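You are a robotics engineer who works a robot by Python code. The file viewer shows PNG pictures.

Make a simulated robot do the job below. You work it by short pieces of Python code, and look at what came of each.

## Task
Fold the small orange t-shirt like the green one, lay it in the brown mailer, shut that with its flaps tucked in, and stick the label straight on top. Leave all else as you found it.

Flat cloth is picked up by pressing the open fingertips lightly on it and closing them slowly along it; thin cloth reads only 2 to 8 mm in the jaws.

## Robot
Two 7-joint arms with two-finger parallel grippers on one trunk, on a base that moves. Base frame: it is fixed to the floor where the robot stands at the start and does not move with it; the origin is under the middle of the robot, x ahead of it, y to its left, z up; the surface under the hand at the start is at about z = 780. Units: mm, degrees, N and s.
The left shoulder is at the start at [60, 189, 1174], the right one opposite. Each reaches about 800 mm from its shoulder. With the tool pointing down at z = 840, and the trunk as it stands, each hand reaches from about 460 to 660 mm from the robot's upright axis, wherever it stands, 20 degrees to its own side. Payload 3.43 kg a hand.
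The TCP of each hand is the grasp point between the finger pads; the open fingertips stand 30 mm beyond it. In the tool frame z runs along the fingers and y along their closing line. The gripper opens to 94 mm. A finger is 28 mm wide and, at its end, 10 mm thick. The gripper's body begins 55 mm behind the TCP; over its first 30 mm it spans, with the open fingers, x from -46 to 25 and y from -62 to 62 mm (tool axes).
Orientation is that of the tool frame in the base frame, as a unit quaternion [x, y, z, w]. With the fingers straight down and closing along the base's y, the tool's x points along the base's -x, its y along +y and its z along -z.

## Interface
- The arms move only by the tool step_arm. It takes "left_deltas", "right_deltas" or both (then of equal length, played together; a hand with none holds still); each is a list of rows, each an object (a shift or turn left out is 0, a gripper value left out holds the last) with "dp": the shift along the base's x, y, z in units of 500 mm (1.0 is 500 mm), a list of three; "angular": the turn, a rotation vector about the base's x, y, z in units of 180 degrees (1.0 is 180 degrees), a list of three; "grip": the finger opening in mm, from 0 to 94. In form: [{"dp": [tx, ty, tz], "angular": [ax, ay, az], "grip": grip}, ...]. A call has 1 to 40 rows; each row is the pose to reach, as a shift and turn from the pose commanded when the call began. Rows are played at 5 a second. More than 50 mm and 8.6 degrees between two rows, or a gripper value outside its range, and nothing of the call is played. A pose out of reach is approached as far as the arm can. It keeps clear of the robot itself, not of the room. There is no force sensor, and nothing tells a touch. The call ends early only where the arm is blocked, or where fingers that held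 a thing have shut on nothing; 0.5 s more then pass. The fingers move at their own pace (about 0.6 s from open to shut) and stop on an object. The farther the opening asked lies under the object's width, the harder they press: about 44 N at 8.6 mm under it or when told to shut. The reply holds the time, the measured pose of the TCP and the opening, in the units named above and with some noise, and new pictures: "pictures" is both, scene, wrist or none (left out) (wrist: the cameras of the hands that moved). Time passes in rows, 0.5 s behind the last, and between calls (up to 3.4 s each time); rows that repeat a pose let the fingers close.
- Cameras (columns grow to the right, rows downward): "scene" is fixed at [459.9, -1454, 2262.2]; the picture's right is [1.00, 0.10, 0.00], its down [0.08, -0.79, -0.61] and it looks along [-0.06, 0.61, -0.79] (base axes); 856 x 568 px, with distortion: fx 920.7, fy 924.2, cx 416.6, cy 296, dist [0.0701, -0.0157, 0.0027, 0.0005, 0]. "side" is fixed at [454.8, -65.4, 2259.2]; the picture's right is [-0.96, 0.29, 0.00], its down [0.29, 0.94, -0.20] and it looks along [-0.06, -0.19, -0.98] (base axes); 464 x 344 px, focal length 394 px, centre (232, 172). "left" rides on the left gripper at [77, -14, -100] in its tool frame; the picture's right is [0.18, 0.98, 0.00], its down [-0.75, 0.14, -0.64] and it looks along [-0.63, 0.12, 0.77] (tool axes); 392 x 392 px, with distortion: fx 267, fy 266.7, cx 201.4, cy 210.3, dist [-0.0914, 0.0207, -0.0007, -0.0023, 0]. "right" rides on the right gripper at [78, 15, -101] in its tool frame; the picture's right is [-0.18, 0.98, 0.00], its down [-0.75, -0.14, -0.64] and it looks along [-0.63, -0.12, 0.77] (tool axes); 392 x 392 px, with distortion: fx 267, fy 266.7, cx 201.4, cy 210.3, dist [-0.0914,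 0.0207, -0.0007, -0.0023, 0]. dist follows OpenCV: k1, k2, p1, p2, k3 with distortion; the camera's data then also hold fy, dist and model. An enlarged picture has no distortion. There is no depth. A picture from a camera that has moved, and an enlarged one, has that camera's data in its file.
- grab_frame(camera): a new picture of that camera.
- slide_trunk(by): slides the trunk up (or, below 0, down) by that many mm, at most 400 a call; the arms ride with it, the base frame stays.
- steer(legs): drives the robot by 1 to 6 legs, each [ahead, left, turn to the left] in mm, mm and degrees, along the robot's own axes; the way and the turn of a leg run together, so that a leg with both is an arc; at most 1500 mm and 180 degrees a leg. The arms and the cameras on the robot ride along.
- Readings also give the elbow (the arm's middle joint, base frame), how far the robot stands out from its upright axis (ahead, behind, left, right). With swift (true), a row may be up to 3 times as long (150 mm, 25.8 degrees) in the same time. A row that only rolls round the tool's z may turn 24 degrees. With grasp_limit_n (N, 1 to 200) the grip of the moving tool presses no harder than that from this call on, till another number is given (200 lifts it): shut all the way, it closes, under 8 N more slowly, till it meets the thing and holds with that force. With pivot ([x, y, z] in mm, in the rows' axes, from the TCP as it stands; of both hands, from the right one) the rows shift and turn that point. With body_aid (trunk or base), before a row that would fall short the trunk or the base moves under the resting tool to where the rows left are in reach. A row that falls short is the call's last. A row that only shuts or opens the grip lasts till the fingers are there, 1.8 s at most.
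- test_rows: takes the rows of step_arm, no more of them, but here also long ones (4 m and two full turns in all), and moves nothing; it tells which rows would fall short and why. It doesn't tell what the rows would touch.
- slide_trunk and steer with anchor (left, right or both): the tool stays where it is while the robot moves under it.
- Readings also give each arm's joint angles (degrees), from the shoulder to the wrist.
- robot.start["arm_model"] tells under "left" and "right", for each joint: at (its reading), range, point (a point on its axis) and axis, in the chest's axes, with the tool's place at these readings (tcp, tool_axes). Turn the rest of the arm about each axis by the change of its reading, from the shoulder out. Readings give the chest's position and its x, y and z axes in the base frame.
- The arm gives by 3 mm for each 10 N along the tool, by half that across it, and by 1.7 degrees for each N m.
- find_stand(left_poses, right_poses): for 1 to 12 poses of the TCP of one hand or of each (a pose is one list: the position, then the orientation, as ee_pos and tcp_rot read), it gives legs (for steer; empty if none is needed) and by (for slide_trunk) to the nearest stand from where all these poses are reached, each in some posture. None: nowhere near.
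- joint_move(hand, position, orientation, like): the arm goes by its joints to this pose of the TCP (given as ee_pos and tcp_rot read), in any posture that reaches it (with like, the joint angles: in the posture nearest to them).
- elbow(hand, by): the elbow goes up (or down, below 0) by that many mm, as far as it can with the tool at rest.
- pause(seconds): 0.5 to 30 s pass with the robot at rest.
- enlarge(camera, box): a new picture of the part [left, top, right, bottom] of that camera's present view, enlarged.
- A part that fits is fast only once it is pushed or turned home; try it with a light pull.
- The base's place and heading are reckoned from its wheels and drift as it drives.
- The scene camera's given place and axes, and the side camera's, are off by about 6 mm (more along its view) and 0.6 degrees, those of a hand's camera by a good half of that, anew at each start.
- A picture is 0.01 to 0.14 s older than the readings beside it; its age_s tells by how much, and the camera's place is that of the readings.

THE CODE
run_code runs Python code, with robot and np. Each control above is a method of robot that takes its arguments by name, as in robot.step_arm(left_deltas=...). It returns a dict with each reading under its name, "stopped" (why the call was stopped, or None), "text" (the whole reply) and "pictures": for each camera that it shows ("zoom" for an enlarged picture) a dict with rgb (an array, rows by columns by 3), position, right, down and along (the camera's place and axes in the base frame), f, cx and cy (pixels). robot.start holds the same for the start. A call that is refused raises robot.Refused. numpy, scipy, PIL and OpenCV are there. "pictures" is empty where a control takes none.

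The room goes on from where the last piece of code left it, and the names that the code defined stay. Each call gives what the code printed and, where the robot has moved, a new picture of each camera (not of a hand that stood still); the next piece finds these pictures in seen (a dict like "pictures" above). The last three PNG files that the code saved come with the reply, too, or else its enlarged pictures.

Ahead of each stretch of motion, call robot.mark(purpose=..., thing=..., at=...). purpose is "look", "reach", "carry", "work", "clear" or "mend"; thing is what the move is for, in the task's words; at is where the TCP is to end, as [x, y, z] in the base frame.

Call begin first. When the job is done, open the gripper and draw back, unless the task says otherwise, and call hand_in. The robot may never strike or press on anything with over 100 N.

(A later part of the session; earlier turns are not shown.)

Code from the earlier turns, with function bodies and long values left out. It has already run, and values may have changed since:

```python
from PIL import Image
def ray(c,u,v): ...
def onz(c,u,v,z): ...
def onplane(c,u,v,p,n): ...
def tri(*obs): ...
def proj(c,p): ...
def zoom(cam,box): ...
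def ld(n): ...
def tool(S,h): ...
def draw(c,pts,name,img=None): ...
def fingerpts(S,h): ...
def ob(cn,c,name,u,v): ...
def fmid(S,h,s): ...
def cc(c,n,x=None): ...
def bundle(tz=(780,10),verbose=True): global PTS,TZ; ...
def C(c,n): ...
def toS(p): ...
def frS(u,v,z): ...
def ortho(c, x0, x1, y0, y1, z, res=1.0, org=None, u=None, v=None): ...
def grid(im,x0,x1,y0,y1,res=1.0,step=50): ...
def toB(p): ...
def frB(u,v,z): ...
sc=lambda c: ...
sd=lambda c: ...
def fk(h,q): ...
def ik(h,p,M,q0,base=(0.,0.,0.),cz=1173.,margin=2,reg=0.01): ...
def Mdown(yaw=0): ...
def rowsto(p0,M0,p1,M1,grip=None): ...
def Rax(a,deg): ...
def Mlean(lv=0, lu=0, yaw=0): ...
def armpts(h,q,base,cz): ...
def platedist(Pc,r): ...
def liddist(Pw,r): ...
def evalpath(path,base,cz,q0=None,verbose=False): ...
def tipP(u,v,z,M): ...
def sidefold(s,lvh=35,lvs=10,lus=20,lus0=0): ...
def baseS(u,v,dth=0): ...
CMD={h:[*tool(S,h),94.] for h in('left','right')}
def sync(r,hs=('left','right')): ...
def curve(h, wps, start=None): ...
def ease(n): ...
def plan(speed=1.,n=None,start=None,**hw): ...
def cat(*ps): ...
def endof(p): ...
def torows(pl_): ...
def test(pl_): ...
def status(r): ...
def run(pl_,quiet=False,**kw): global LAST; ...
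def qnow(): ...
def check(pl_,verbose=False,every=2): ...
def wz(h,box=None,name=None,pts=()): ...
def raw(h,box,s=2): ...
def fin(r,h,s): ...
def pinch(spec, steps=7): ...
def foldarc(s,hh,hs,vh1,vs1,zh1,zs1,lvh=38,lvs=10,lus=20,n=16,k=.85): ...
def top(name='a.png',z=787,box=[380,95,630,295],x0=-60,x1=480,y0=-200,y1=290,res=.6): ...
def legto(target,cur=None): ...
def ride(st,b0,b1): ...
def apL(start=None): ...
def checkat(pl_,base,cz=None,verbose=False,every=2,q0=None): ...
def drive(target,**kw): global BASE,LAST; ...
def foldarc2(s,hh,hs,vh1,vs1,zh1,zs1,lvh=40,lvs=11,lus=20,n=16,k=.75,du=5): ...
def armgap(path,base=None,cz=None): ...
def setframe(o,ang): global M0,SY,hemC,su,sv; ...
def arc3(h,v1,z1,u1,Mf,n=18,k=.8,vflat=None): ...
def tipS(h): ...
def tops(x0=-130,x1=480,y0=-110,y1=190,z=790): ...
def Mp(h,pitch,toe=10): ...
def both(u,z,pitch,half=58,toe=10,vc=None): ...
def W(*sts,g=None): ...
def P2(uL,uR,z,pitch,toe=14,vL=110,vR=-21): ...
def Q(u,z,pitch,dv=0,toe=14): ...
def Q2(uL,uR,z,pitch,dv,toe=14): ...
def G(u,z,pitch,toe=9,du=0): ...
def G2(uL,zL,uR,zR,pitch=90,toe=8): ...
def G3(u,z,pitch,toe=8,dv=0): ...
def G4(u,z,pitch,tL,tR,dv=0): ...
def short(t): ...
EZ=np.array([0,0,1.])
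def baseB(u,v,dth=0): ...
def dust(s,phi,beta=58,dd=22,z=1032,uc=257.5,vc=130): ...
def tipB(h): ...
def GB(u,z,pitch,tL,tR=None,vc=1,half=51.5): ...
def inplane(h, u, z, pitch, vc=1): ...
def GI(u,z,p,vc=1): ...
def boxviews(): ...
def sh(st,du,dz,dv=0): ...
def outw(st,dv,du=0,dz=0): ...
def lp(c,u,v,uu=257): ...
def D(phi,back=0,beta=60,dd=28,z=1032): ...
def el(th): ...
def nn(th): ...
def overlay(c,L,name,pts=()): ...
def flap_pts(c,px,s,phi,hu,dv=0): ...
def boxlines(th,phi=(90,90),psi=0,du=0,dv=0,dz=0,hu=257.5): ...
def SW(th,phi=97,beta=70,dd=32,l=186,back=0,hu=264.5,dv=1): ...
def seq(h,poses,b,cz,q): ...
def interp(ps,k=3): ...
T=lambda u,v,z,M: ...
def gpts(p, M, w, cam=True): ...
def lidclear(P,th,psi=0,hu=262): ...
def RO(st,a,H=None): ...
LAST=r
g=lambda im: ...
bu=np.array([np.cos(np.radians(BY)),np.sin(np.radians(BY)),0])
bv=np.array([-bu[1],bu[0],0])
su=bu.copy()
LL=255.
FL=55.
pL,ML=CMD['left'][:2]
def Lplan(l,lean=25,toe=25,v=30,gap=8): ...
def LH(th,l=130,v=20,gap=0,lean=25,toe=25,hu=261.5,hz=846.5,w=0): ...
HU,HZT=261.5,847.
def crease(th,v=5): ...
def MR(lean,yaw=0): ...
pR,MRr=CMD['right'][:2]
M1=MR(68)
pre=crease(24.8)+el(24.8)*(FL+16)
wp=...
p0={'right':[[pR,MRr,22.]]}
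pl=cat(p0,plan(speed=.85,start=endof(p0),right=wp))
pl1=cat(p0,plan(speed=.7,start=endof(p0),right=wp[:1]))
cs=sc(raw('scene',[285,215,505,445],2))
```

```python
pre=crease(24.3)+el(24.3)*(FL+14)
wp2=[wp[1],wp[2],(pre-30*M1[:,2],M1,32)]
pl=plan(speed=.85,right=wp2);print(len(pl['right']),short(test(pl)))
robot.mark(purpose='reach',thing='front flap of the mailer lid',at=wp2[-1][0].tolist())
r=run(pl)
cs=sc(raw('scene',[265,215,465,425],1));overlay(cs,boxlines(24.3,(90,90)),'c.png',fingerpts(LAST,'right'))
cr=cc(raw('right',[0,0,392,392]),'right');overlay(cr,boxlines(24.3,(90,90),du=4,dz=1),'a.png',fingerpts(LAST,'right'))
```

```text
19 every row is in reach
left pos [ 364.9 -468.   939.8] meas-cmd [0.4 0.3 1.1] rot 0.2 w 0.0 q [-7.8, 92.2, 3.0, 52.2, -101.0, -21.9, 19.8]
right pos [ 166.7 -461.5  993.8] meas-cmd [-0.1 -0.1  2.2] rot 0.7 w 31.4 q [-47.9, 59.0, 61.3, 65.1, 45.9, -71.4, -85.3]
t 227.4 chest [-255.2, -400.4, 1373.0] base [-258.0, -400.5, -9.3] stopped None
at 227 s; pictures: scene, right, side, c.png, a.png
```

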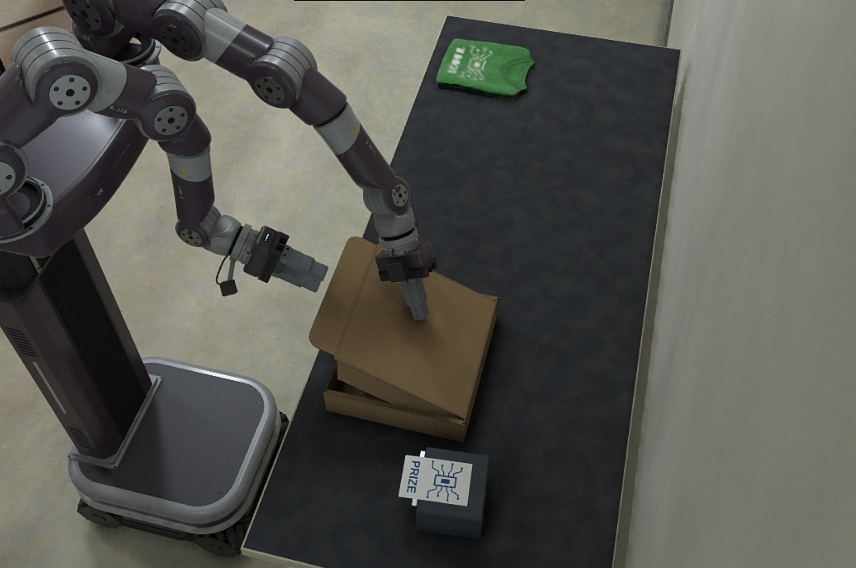

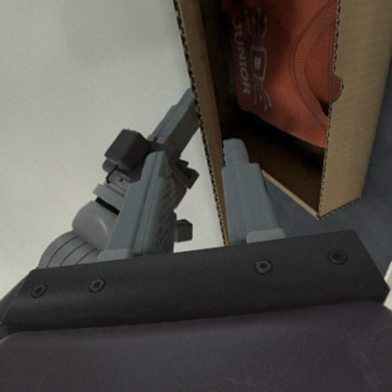

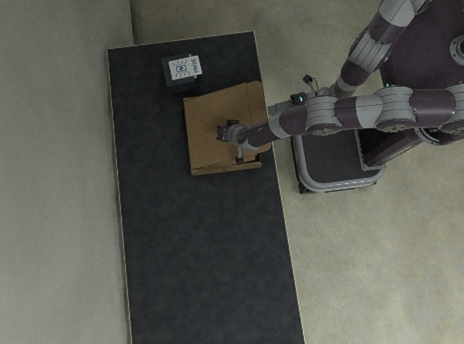

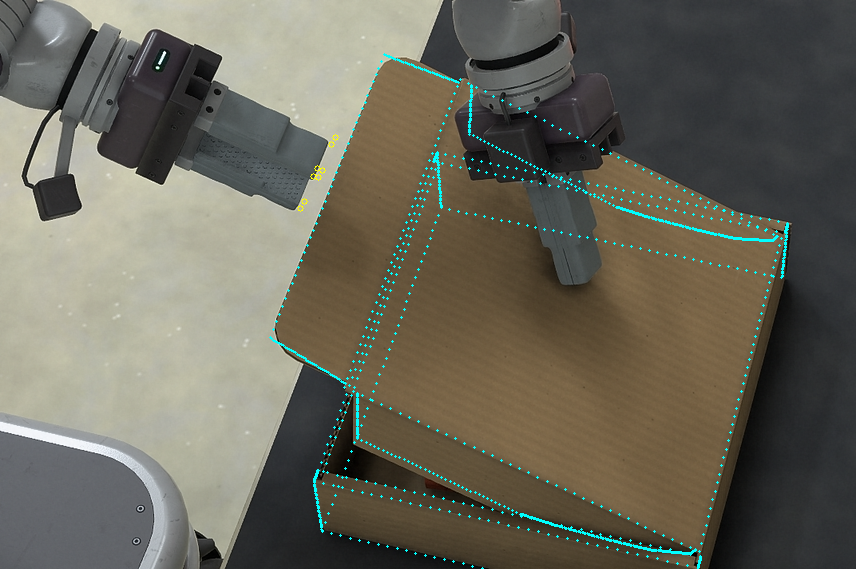

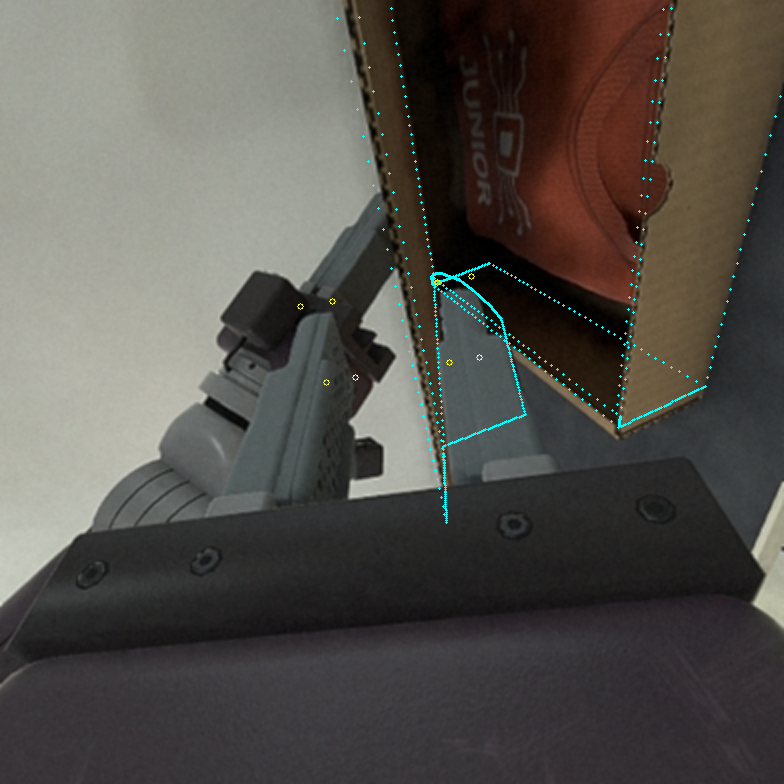

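```python
HU,HZT=261.,846.
def FF(th,gam,eps,s=19,w=None,v=5,du=0):
    M=MR(90-eps);t=M[:,2];m=np.sin(np.radians(eps))*bu+np.cos(np.radians(eps))*EZ
    C=crease(th,v)+bu*du;e=el(gam);o=-nn(gam);dl=np.radians(eps-gam)
    Pu=C+e*(FL-s)+o*1.75
    Pu=Pu+o*max(0,-9*(m@o))
    if w is None: w=max(13,s*np.sin(min(dl,np.pi/2))+3.5*max(np.cos(dl),0)+1)
    return Pu-m*w/2-30*t,M,w
ins=crease(24)+el(23)*(FL-19)
pa=plan(speed=.4,right=[(ins-30*M1[:,2],M1,16)])
gs=np.linspace(20,-42,11)
pb={'right':[list(FF(24.4,gm,np.interp(gm,[-42,20],[13,22]))) for gm in gs]}
pl=cat(pa,pb)
print(len(pl['right']),short(test(pl)))
for p,M,w in pl['right']: print(toB(p+30*M[:,2]).round(1),round(w,1))
```

```text
15 every row is in reach
[-30.2   5.  978.3] 30.0
[-19.4   5.  972.1] 24.0
[ -8.7   5.  965.9] 18.0
[ -5.1   5.  963.8] 16.0
[ -6.9   5.  959.3] 13
[ -8.1   5.  955.6] 13
[ -8.9   5.  951.7] 13
[ -9.3   5.  947.8] 13
[ -9.3   5.  943.9] 13
[ -8.9   5.  939.9] 13.1
[ -8.2   5.  935.4] 14.5
[ -7.1   5.  931.1] 15.7
[ -5.5   5.  927. ] 16.8
[ -3.6   5.  923.1] 17.8
[ -1.2   5.  919.5] 18.6
at 227 s; pictures: scene, side
```

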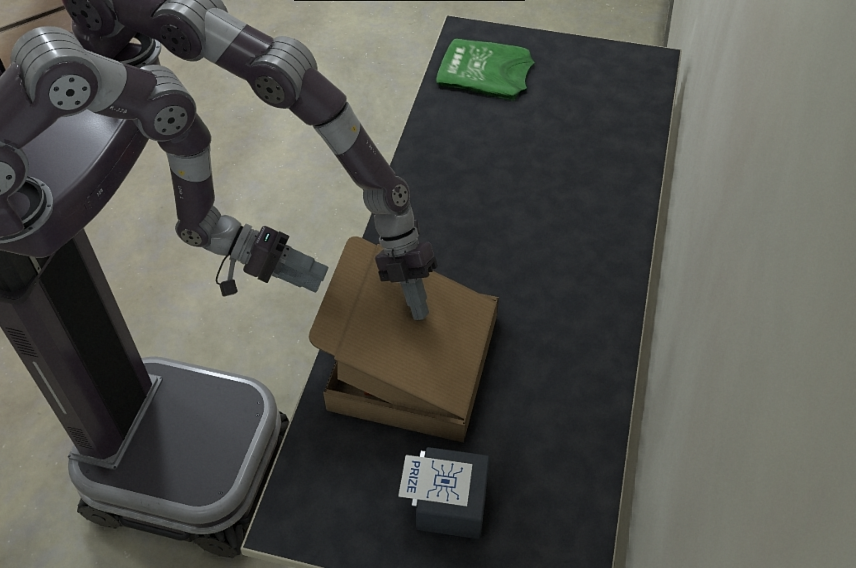

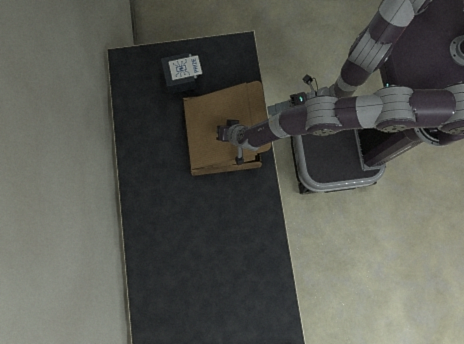

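```python
ws=[13]*7+[16.2]*3+[19.4]
pb={'right':[list(FF(24.4,gm,np.interp(gm,[-42,20],[13,22]),w=w)) for gm,w in zip(gs,ws)]}
pl=cat(pa,pb)
robot.mark(purpose='work',thing='front flap of the mailer lid',at=pl['right'][-1][0].tolist())
r=run(pl)
def views(th,psi,du=3.5):
    global cs,cr
    cs=sc(raw('scene',[290,240,460,430],2));overlay(cs,boxlines(th,(89,89),psi),'c.png',fingerpts(LAST,'right'))
    cr=cc(raw('right',[60,0,360,300]),'right');cr['rgb']=g(cr['rgb']);overlay(cr,boxlines(th,(89,89),psi,du=du,dz=0),'a.png',fingerpts(LAST,'right'))
views(24.2,66)
```

```text
left pos [ 364.5 -467.9  939.6] meas-cmd [-0.   0.4  0.9] rot 0.1 w 0.0 q [-7.8, 92.2, 2.9, 52.2, -101.2, -21.8, 19.9]
right pos [ 197.  -466.5  927.9] meas-cmd [-0.5 -0.1  2. ] rot 0.4 w 19.1 q [-44.8, 85.9, 50.0, 43.8, 44.7, -76.5, -90.1]
t 230.9 chest [-255.3, -400.3, 1373.1] base [-258.0, -400.5, -9.3] stopped None
at 231 s; pictures: scene, right, side, c.png, a.png
```

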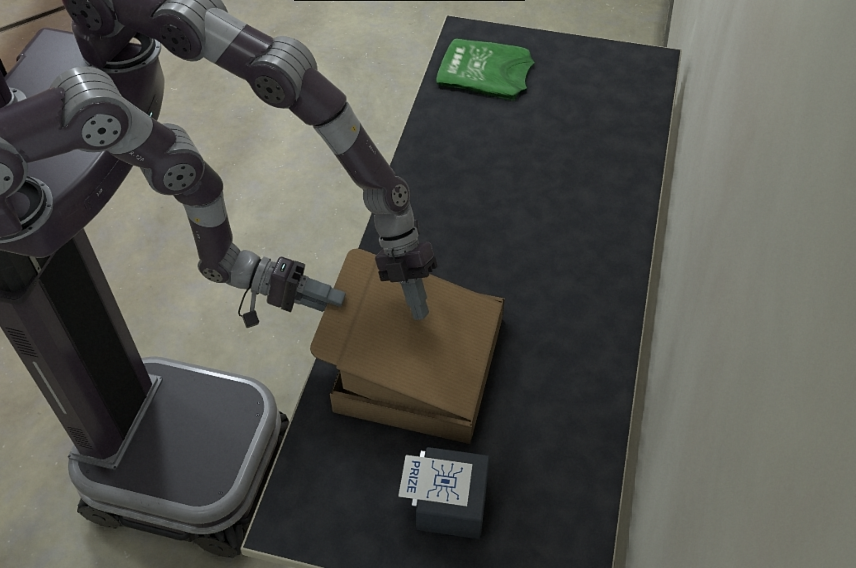

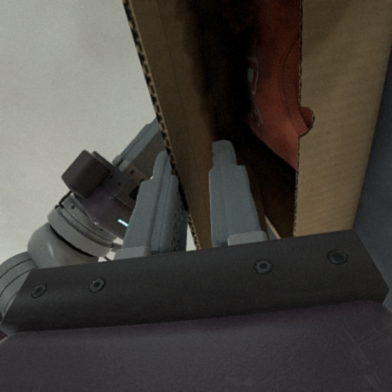

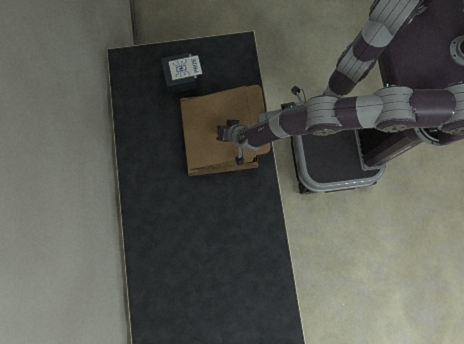

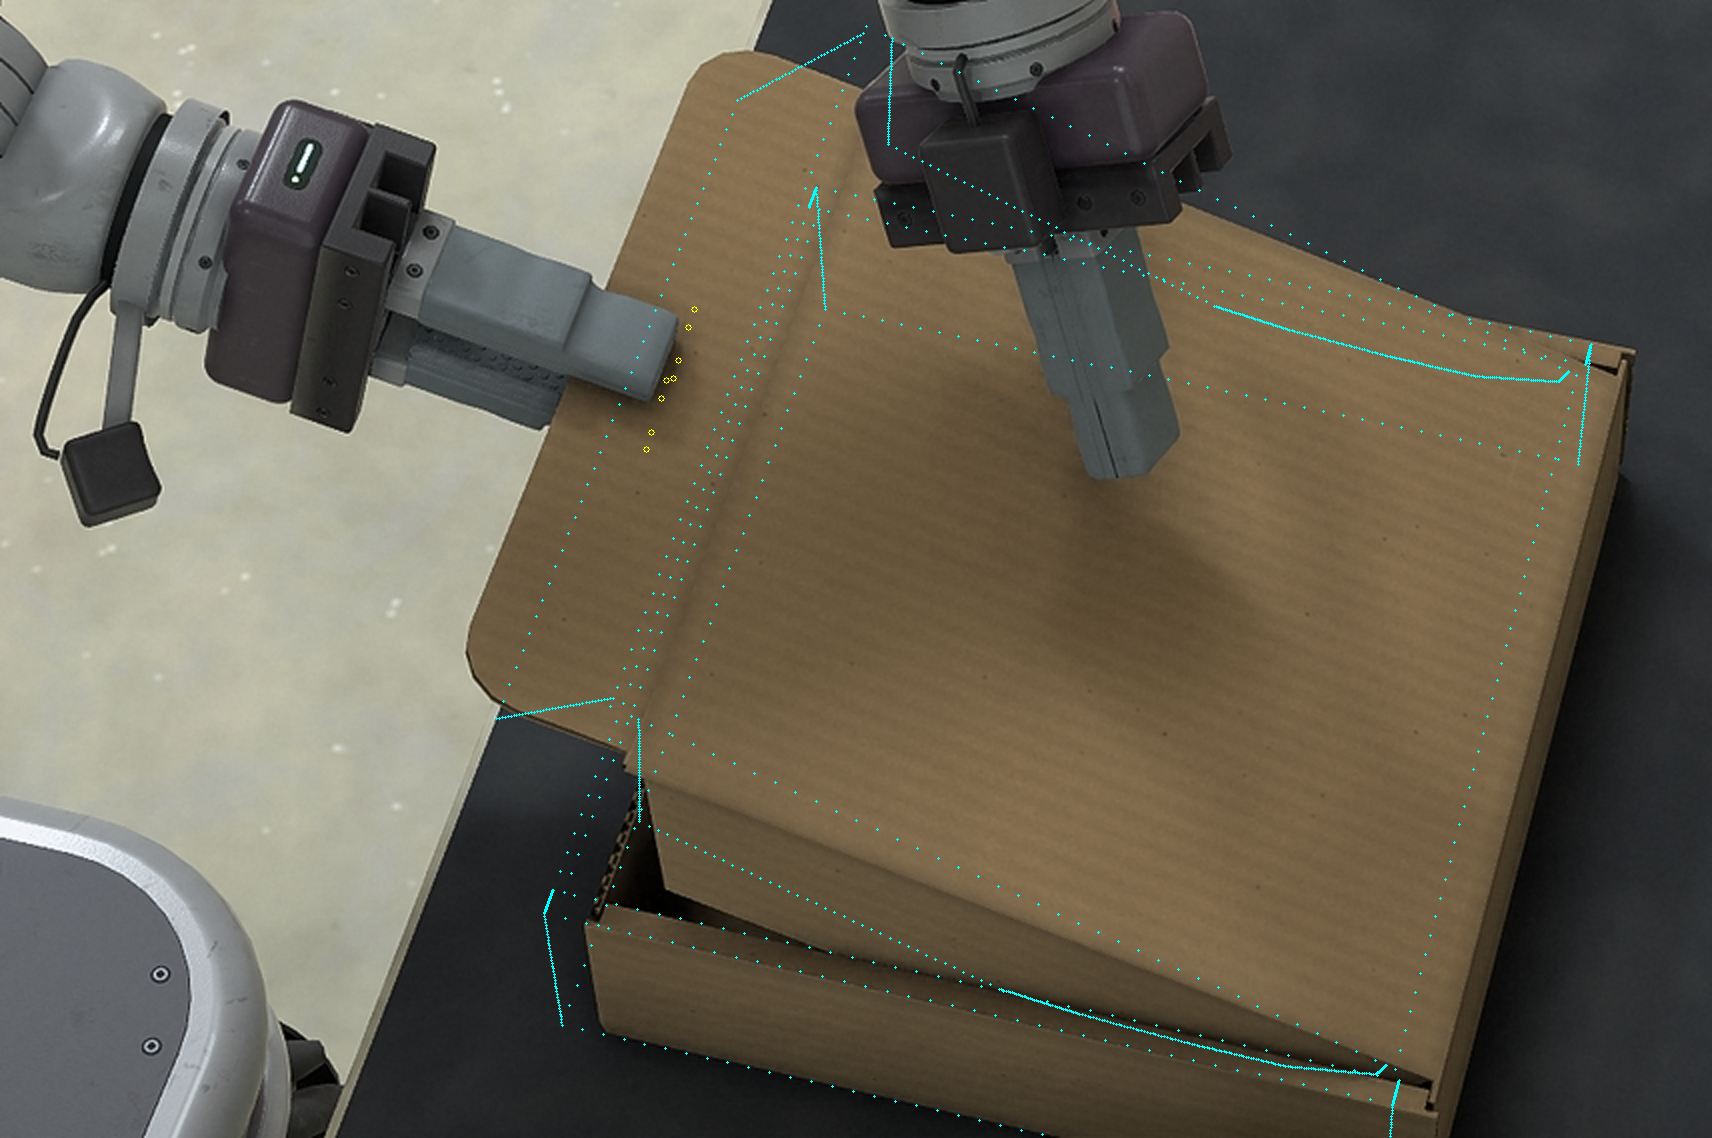

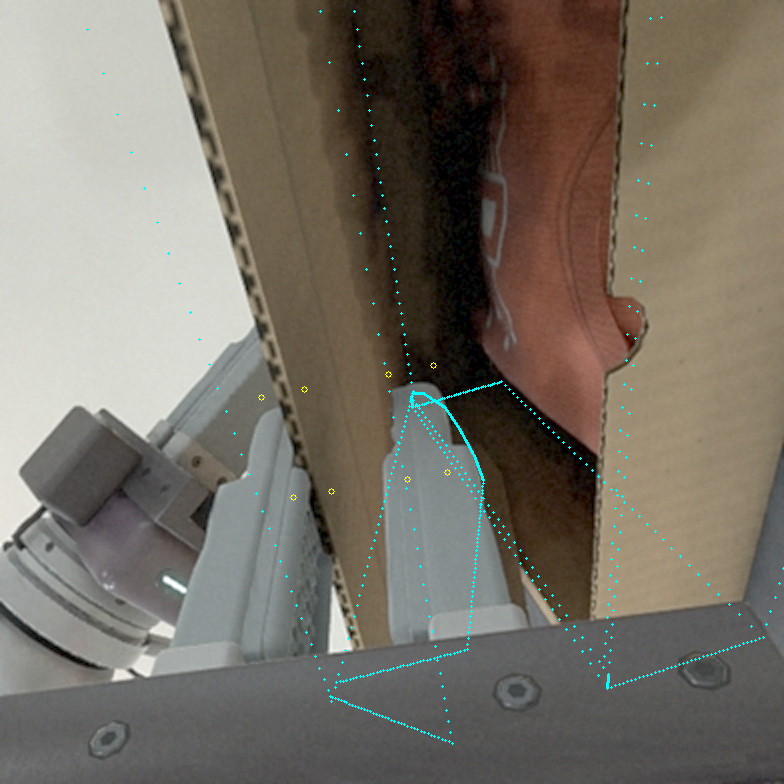

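```python
cs=sc(raw('scene',[290,240,520,460],2));Image.fromarray(cs['rgb']).save('c.png')
zB=raw('side',[165,65,290,190]);overlay(sd(zB),boxlines(16.5,(89,89),12,du=14),'b.png',fingerpts(LAST,'left'))
up={h:[[CMD[h][0]+EZ*z,CMD[h][1],CMD[h][2]] for z in(25,50,75,100,125)] for h in CMD}
print(test(up)[:700])
print(robot.slide_trunk.__doc__)
```

```text
every row is in reach
None
at 231 s; pictures: scene, side, c.png, b.png
```

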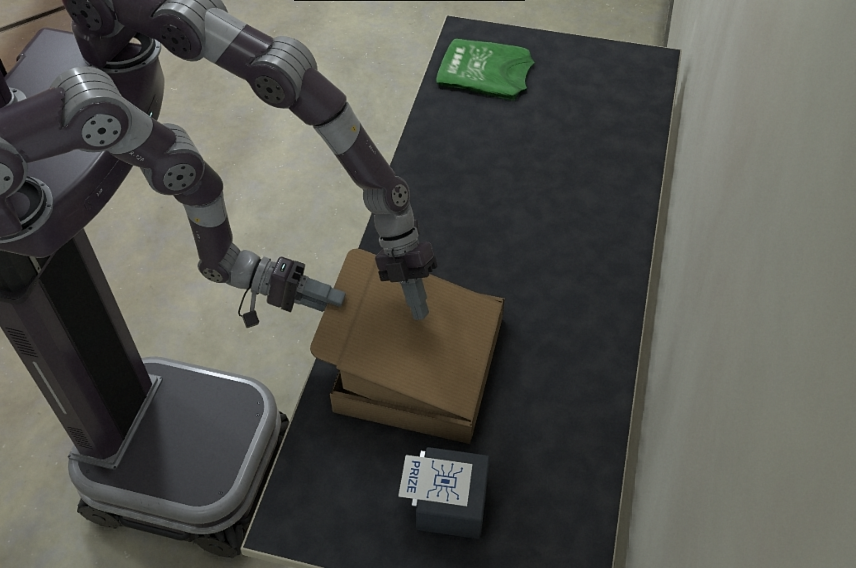

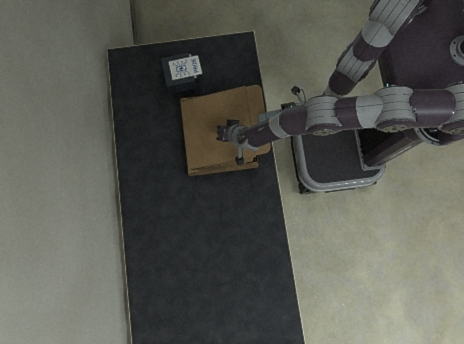

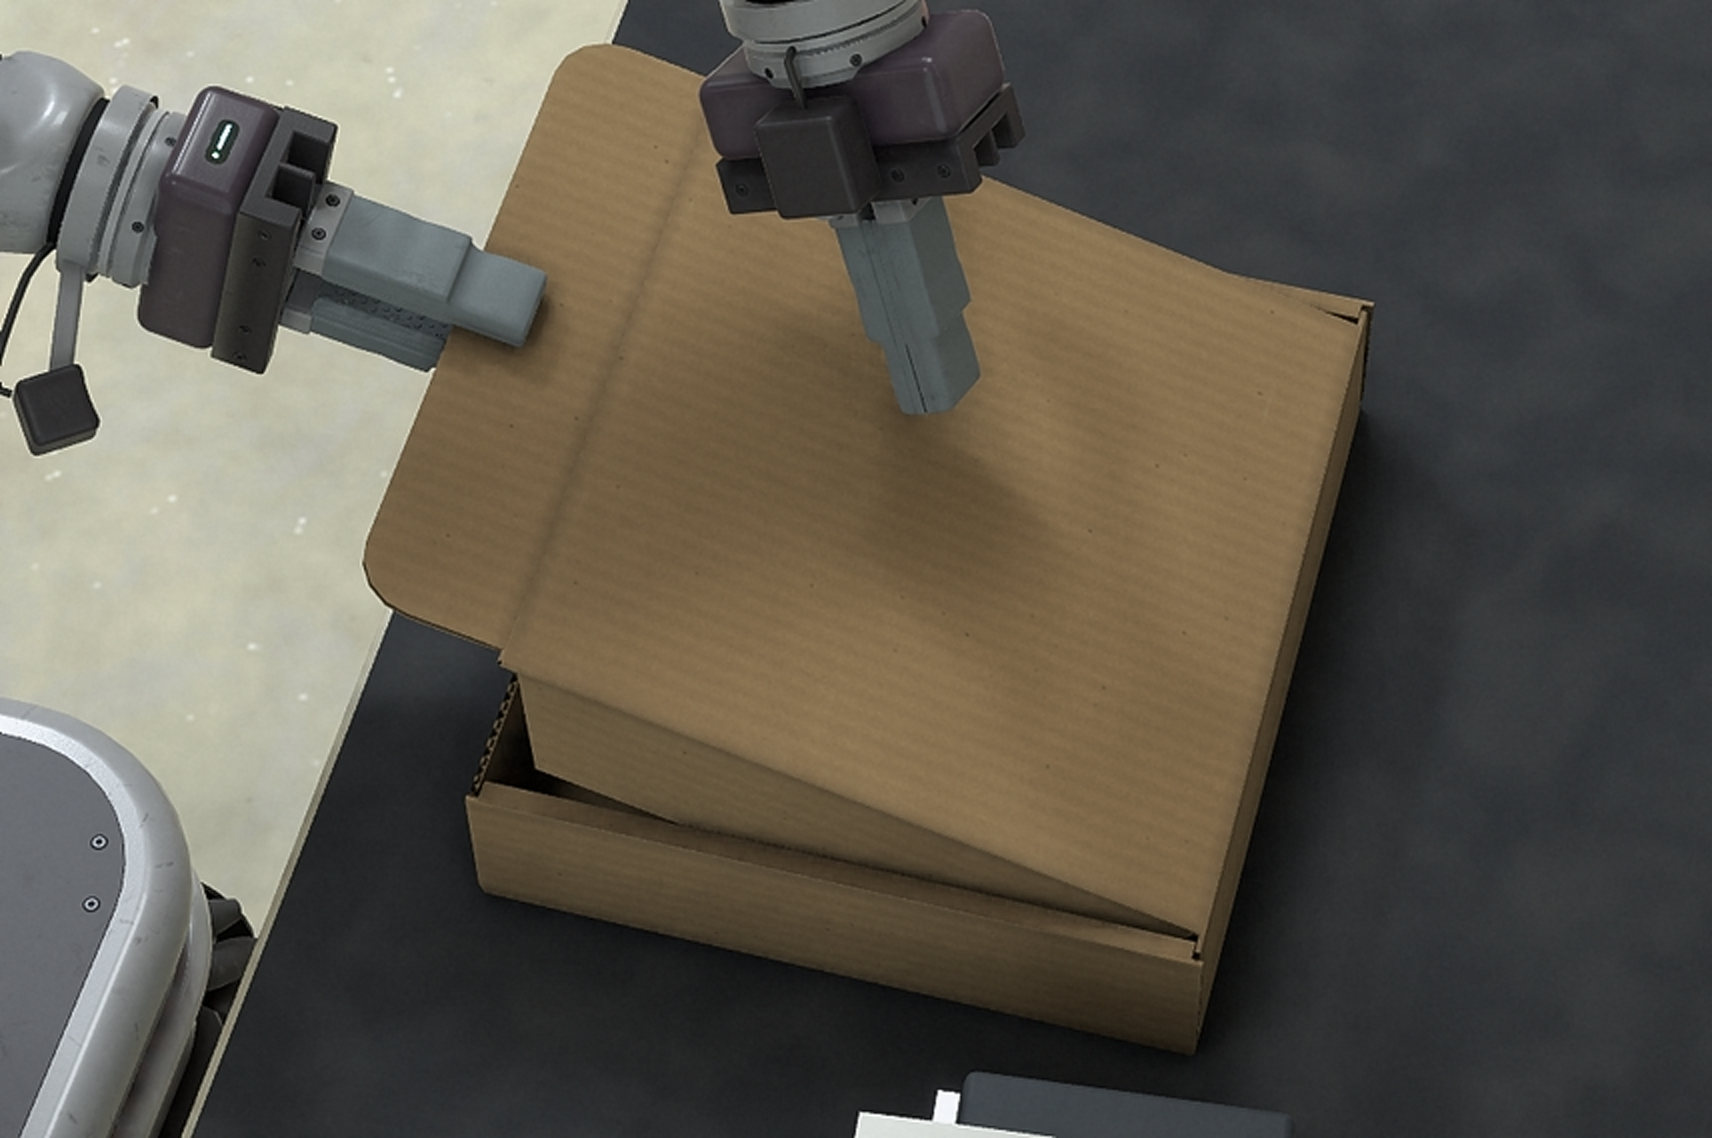

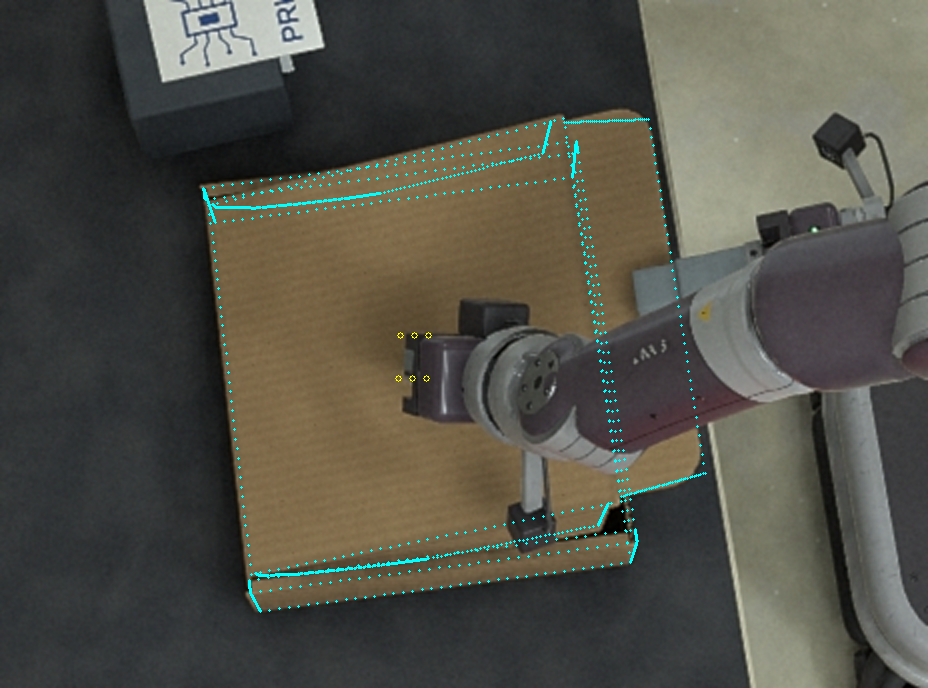

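```python
W_=[toB(onz(cs,u,v,z)).round(1) for u,v,z in[(467,797,847.5),(1202,962,847.5),(482,891,782),(1194,1054,782),(1375,304,847.5)]];print(W_)
print('crease R',toB(onplane(cs,500,660,frB(0,-132.5,0),bv)).round(1),'flap side',toB(onplane(cs,499,646,frB(0,-127,0),bv)).round(1),toB(onplane(cs,392,606,frB(0,-125,0),bv)).round(1))
robot.mark(purpose='mend',thing='mailer lid and its front flap',at=CMD['right'][0].tolist())
r=robot.slide_trunk(by=-45,anchor='both');LAST=r;BASE=tuple(r['robot x, y, heading']);status(r)
print([l for l in r['text'].split('\n') if 'reach' in l or 'short' in l or 'trunk' in l])
```

```text
[array([  13.3, -143.2,  847.5]), array([ 272.6, -143. ,  847.5]), array([  13.2, -142.4,  782. ]), array([ 272.6, -142.6,  782. ]), array([274.5, 144. , 847.5])]
crease R [  27.7 -132.5  923.7] flap side [  25.5 -127.   923.3] [ -12.  -125.   930.3]
left pos [ 365.4 -467.8  939.9] meas-cmd [0.9 0.5 1.2] rot 0.1 w 0.0 q [-7.8, 91.0, -2.0, 59.4, -98.5, -21.7, 17.0]
right pos [ 197.3 -466.3  928.4] meas-cmd [-0.2  0.1  2.5] rot 0.5 w 19.1 q [-44.9, 81.2, 51.5, 48.3, 44.4, -77.4, -89.2]
t 233.5 chest [-255.1, -400.5, 1356.3] base [-258.0, -400.5, -9.3] stopped None
['right hand out of reach, approached as far as the arm can: row 1', 'trunk travel left (down, up): [-929.0, 61.0]']
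at 234 s; pictures: scene, side
```

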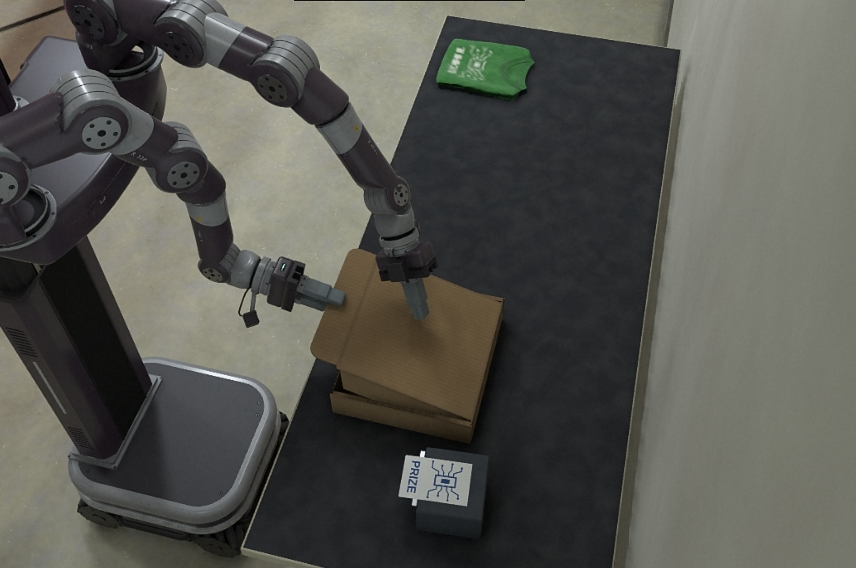

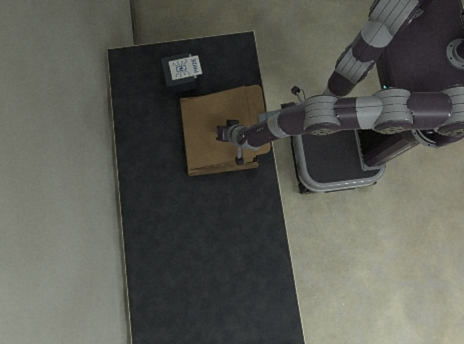

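```python
bO=frB(13.5,0.6,0);BY=-9.4
bu=np.array([np.cos(np.radians(BY)),np.sin(np.radians(BY)),0]);bv=np.array([-bu[1],bu[0],0])
hemC=bO.copy();su=bu.copy();sv=bv.copy();SY=BY
def MA(yaw=50,pitch=22): return Rax(EZ,-yaw)@Mp('left',90-pitch,0)
def AN(u,v,z,w,yaw=50,pitch=22):
    # u,v: inner corner of the lower finger's pad edge; z: its lower tip edge
    M=MA(yaw,pitch);sy=-np.sign(M[2,1]);sx=-np.sign(M[:,0]@bv)
    c=M@np.array([sx*14,sy*w/2,30]);lo=M@np.array([sx*14,sy*(w/2+10),30])
    p=frB(u,v,0)-c;p[2]=z-lo[2];return p,M,w
pL,ML=CMD['left'][:2]
for yaw,pitch in[(50,22),(45,28),(40,30)]:
    wpl=[(pL+EZ*14+bv*35-bu*8,ML,10),AN(88,150,905,45,yaw*.7,pitch+18),AN(92,160,868,54,yaw,pitch),AN(100,146,853,54,yaw,pitch)]
    pl=plan(speed=.8,left=wpl);pl=cat(pl,plan(n=4,start=endof(pl),left=[AN(103,128,851,54,yaw,pitch),AN(103,128,843,54,yaw,pitch)]))
    print(yaw,pitch,len(pl['left']),test(pl)[:450])
    print([round(min(abs(x).min() for x in lidclear(gpts(p,M,w),19,hu=262.5))) for p,M,w in pl['left']])
```

```text
50 22 18 every row is in reach
[13, 18, 17, 13, 10, 8, 6, 16, 21, 25, 30, 29, 18, 14, 14, 14, 10, 6]
45 28 17 every row is in reach
[13, 18, 16, 13, 9, 5, 14, 20, 24, 30, 27, 17, 13, 13, 13, 8, 5]
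40 30 17 every row is in reach
[13, 18, 16, 13, 9, 5, 14, 20, 25, 31, 27, 16, 13, 13, 13, 8, 4]
at 234 s; pictures: scene, side
```

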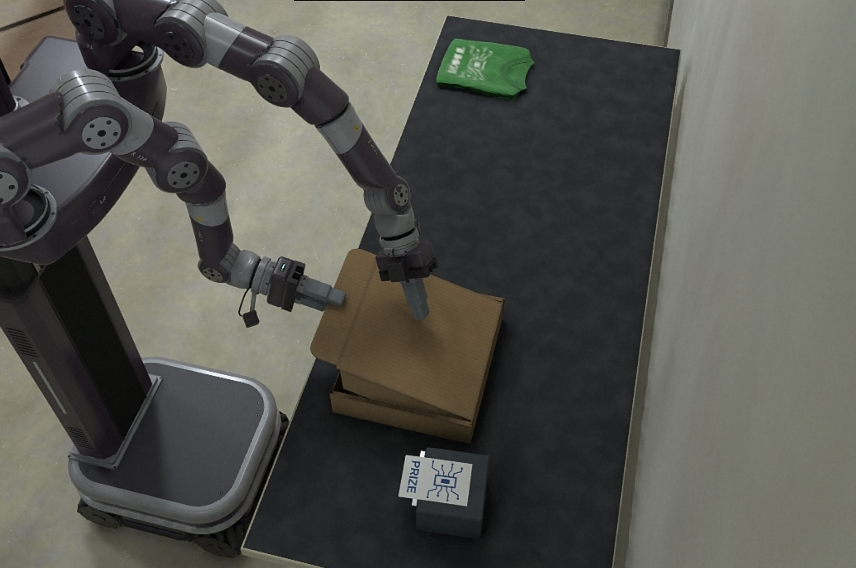

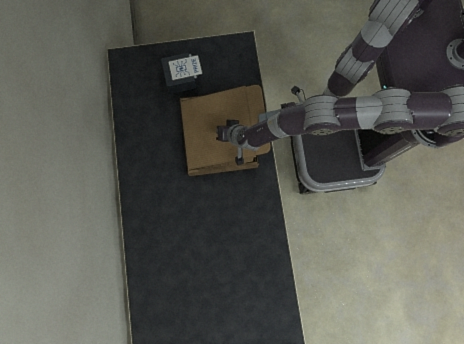

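```python
wpl=[(pL+EZ*22+bv*35-bu*8,ML,8),AN(92,135,935,30,30,48),AN(90,163,895,50,45,30),AN(95,158,862,56),AN(100,145,854,56)]
pl=plan(speed=.8,left=wpl);n=len(pl['left'])
print([round(min(abs(x).min() for x in lidclear(gpts(p,M,w),19,hu=262.5))) for p,M,w in pl['left']])
pR,MRr=CMD['right'][:2];m_=MRr[:,1]*np.sign(MRr[2,1])
tgt=RO({'right':(pR+m_*7,MRr)},-1.7,frB(261,0,846))['right']
pr=plan(n=6,right=[(tgt[0],tgt[1],19.4)])['right']
pr=[[p,M,w] for (p,M,_),w in zip(pr,(19.4,16,13,0,0,0))];pr+=[pr[-1]]*(n-6)
pl['right']=pr
print(n,short(test(pl)))
robot.mark(purpose='mend',thing='left side wall of the mailer, to hold the box still',at=wpl[-1][0].tolist())
r=run(pl,grasp_limit_n=30)
cl=cc(raw('left',[60,0,360,300]),'left');cl['rgb']=g(cl['rgb']);overlay(cl,boxlines(19,(89,89),6,du=4),'a.png',fingerpts(LAST,'left'))
zB=raw('side',[175,100,285,190]);overlay(sd(zB),boxlines(19,(89,89),6),'b.png',fingerpts(LAST,'left'))
cs=sc(raw('scene',[290,240,520,460],1));overlay(cs,boxlines(19,(89,89),6),'c.png',fingerpts(LAST,'left'))
```

```text
[14, 22, 27, 29, 30, 31, 28, 27, 27, 29, 30, 31, 28, 19, 17]
15 every row is in reach
left pos [ 365.9 -328.6  901.2] meas-cmd [0.1 0.5 0.7] rot 0.4 w 55.1 q [17.1, 109.6, 9.9, 29.5, -82.3, -59.3, -56.6]
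right pos [ 201.6 -467.3  943.8] meas-cmd [-0.1 -0.2  2.2] rot 0.3 w 2.0 q [-43.7, 75.7, 53.4, 52.3, 43.0, -76.2, -88.9]
t 237.8 chest [-255.4, -399.1, 1356.5] base [-258.0, -400.5, -9.3] stopped None
at 238 s; pictures: scene, right, left, side, a.png, b.png, c.png
```

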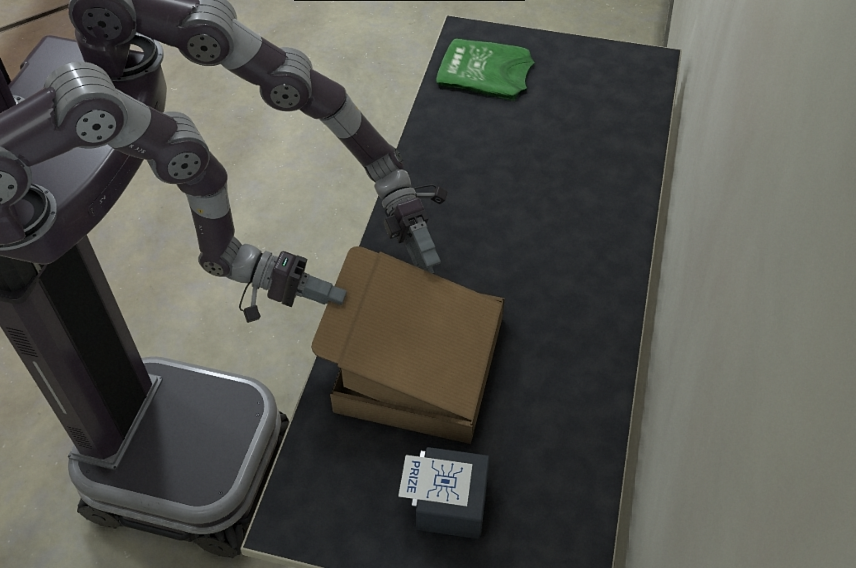

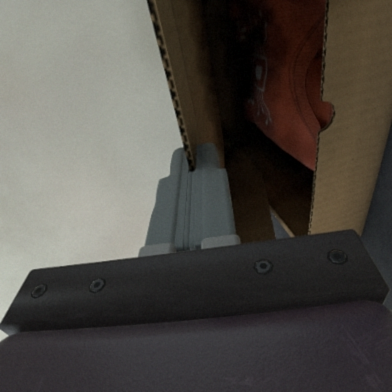

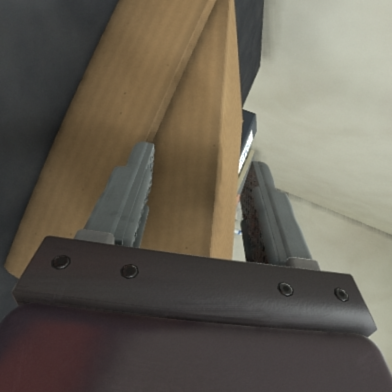

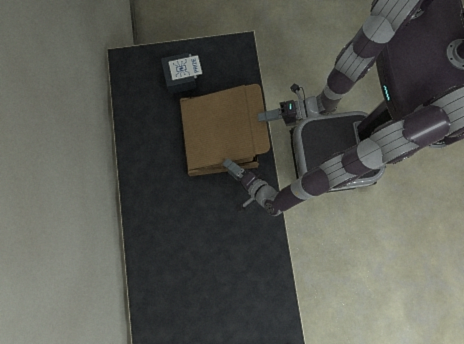

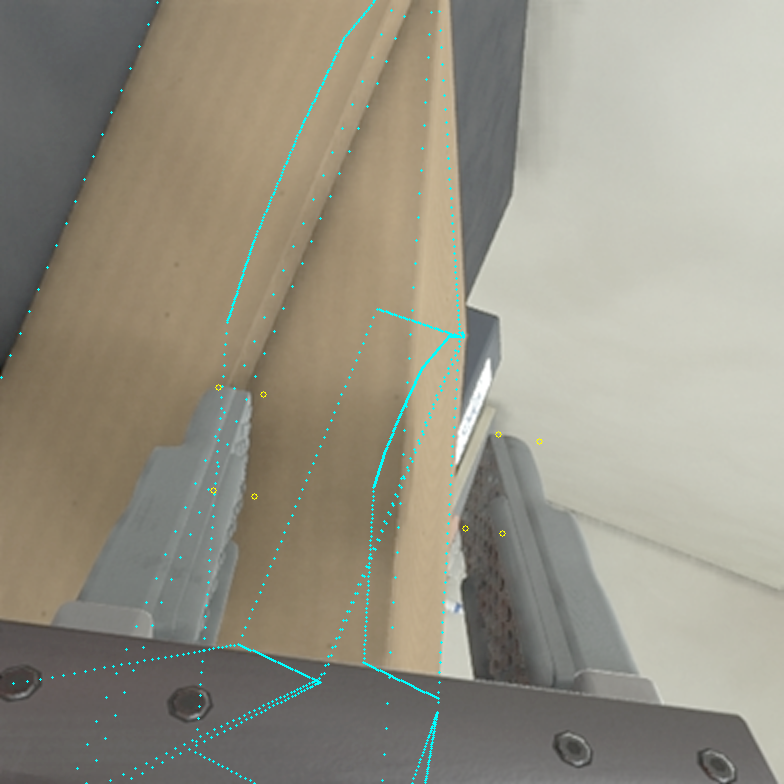

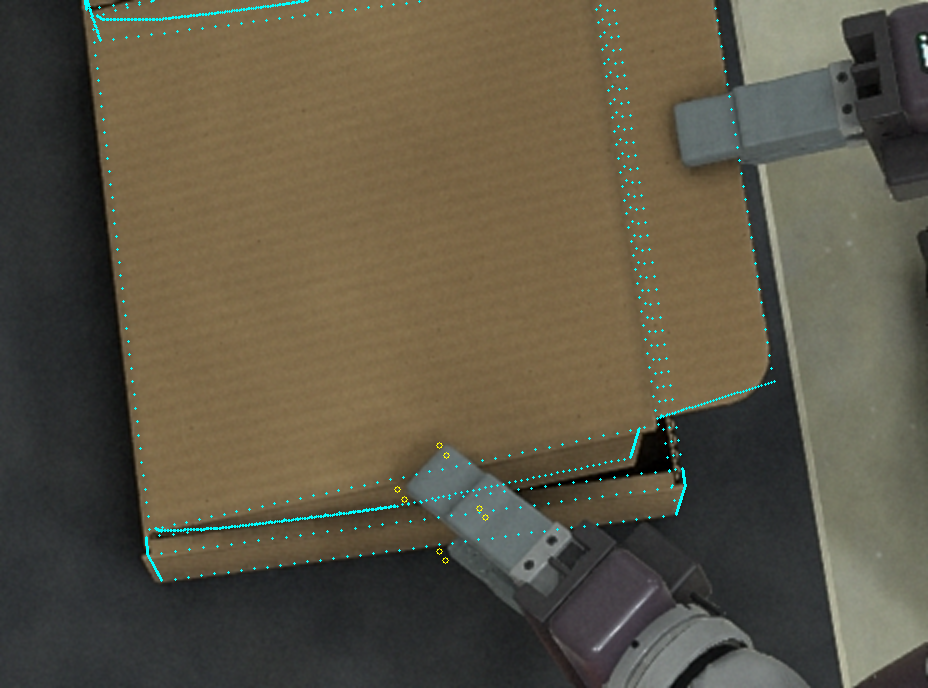

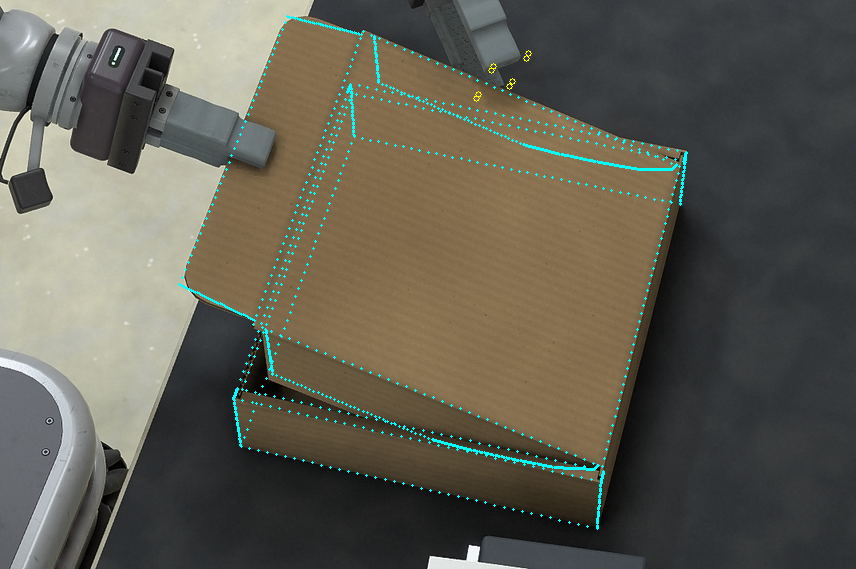

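```python
pl=plan(n=4,left=[AN(103,129,850,56)]);pl=cat(pl,plan(n=3,start=endof(pl),left=[AN(103,129,842.5,56)]))
print(short(test(pl)))
robot.mark(purpose='mend',thing='left side wall of the mailer, to hold the box still',at=pl['left'][-1][0].tolist())
r=run(pl)
cl=cc(raw('left',[60,0,360,300]),'left');cl['rgb']=g(cl['rgb']);Image.fromarray(cl['rgb']).save('a.png')
zB=raw('side',[195,130,275,190]);overlay(sd(zB),boxlines(19,(89,89),6),'b.png')
cs=sc(raw('scene',[290,240,520,460],1));overlay(cs,boxlines(19,(89,89),6),'c.png',fingerpts(LAST,'left'))
```

```text
every row is in reach
left pos [ 367.8 -344.1  895.6] meas-cmd [1.6 1.2 6.6] rot 0.6 w 55.4 q [15.2, 114.9, 6.2, 25.6, -81.4, -58.6, -54.7]
right pos [ 201.8 -468.4  944.4] meas-cmd [ 0.1 -1.3  2.8] rot 0.5 w 2.0 q [-43.8, 75.8, 53.1, 52.2, 43.7, -75.8, -89.1]
t 239.8 chest [-256.9, -399.7, 1356.6] base [-258.0, -400.5, -9.3] stopped None
at 240 s; pictures: scene, left, side, a.png, b.png, c.png
```

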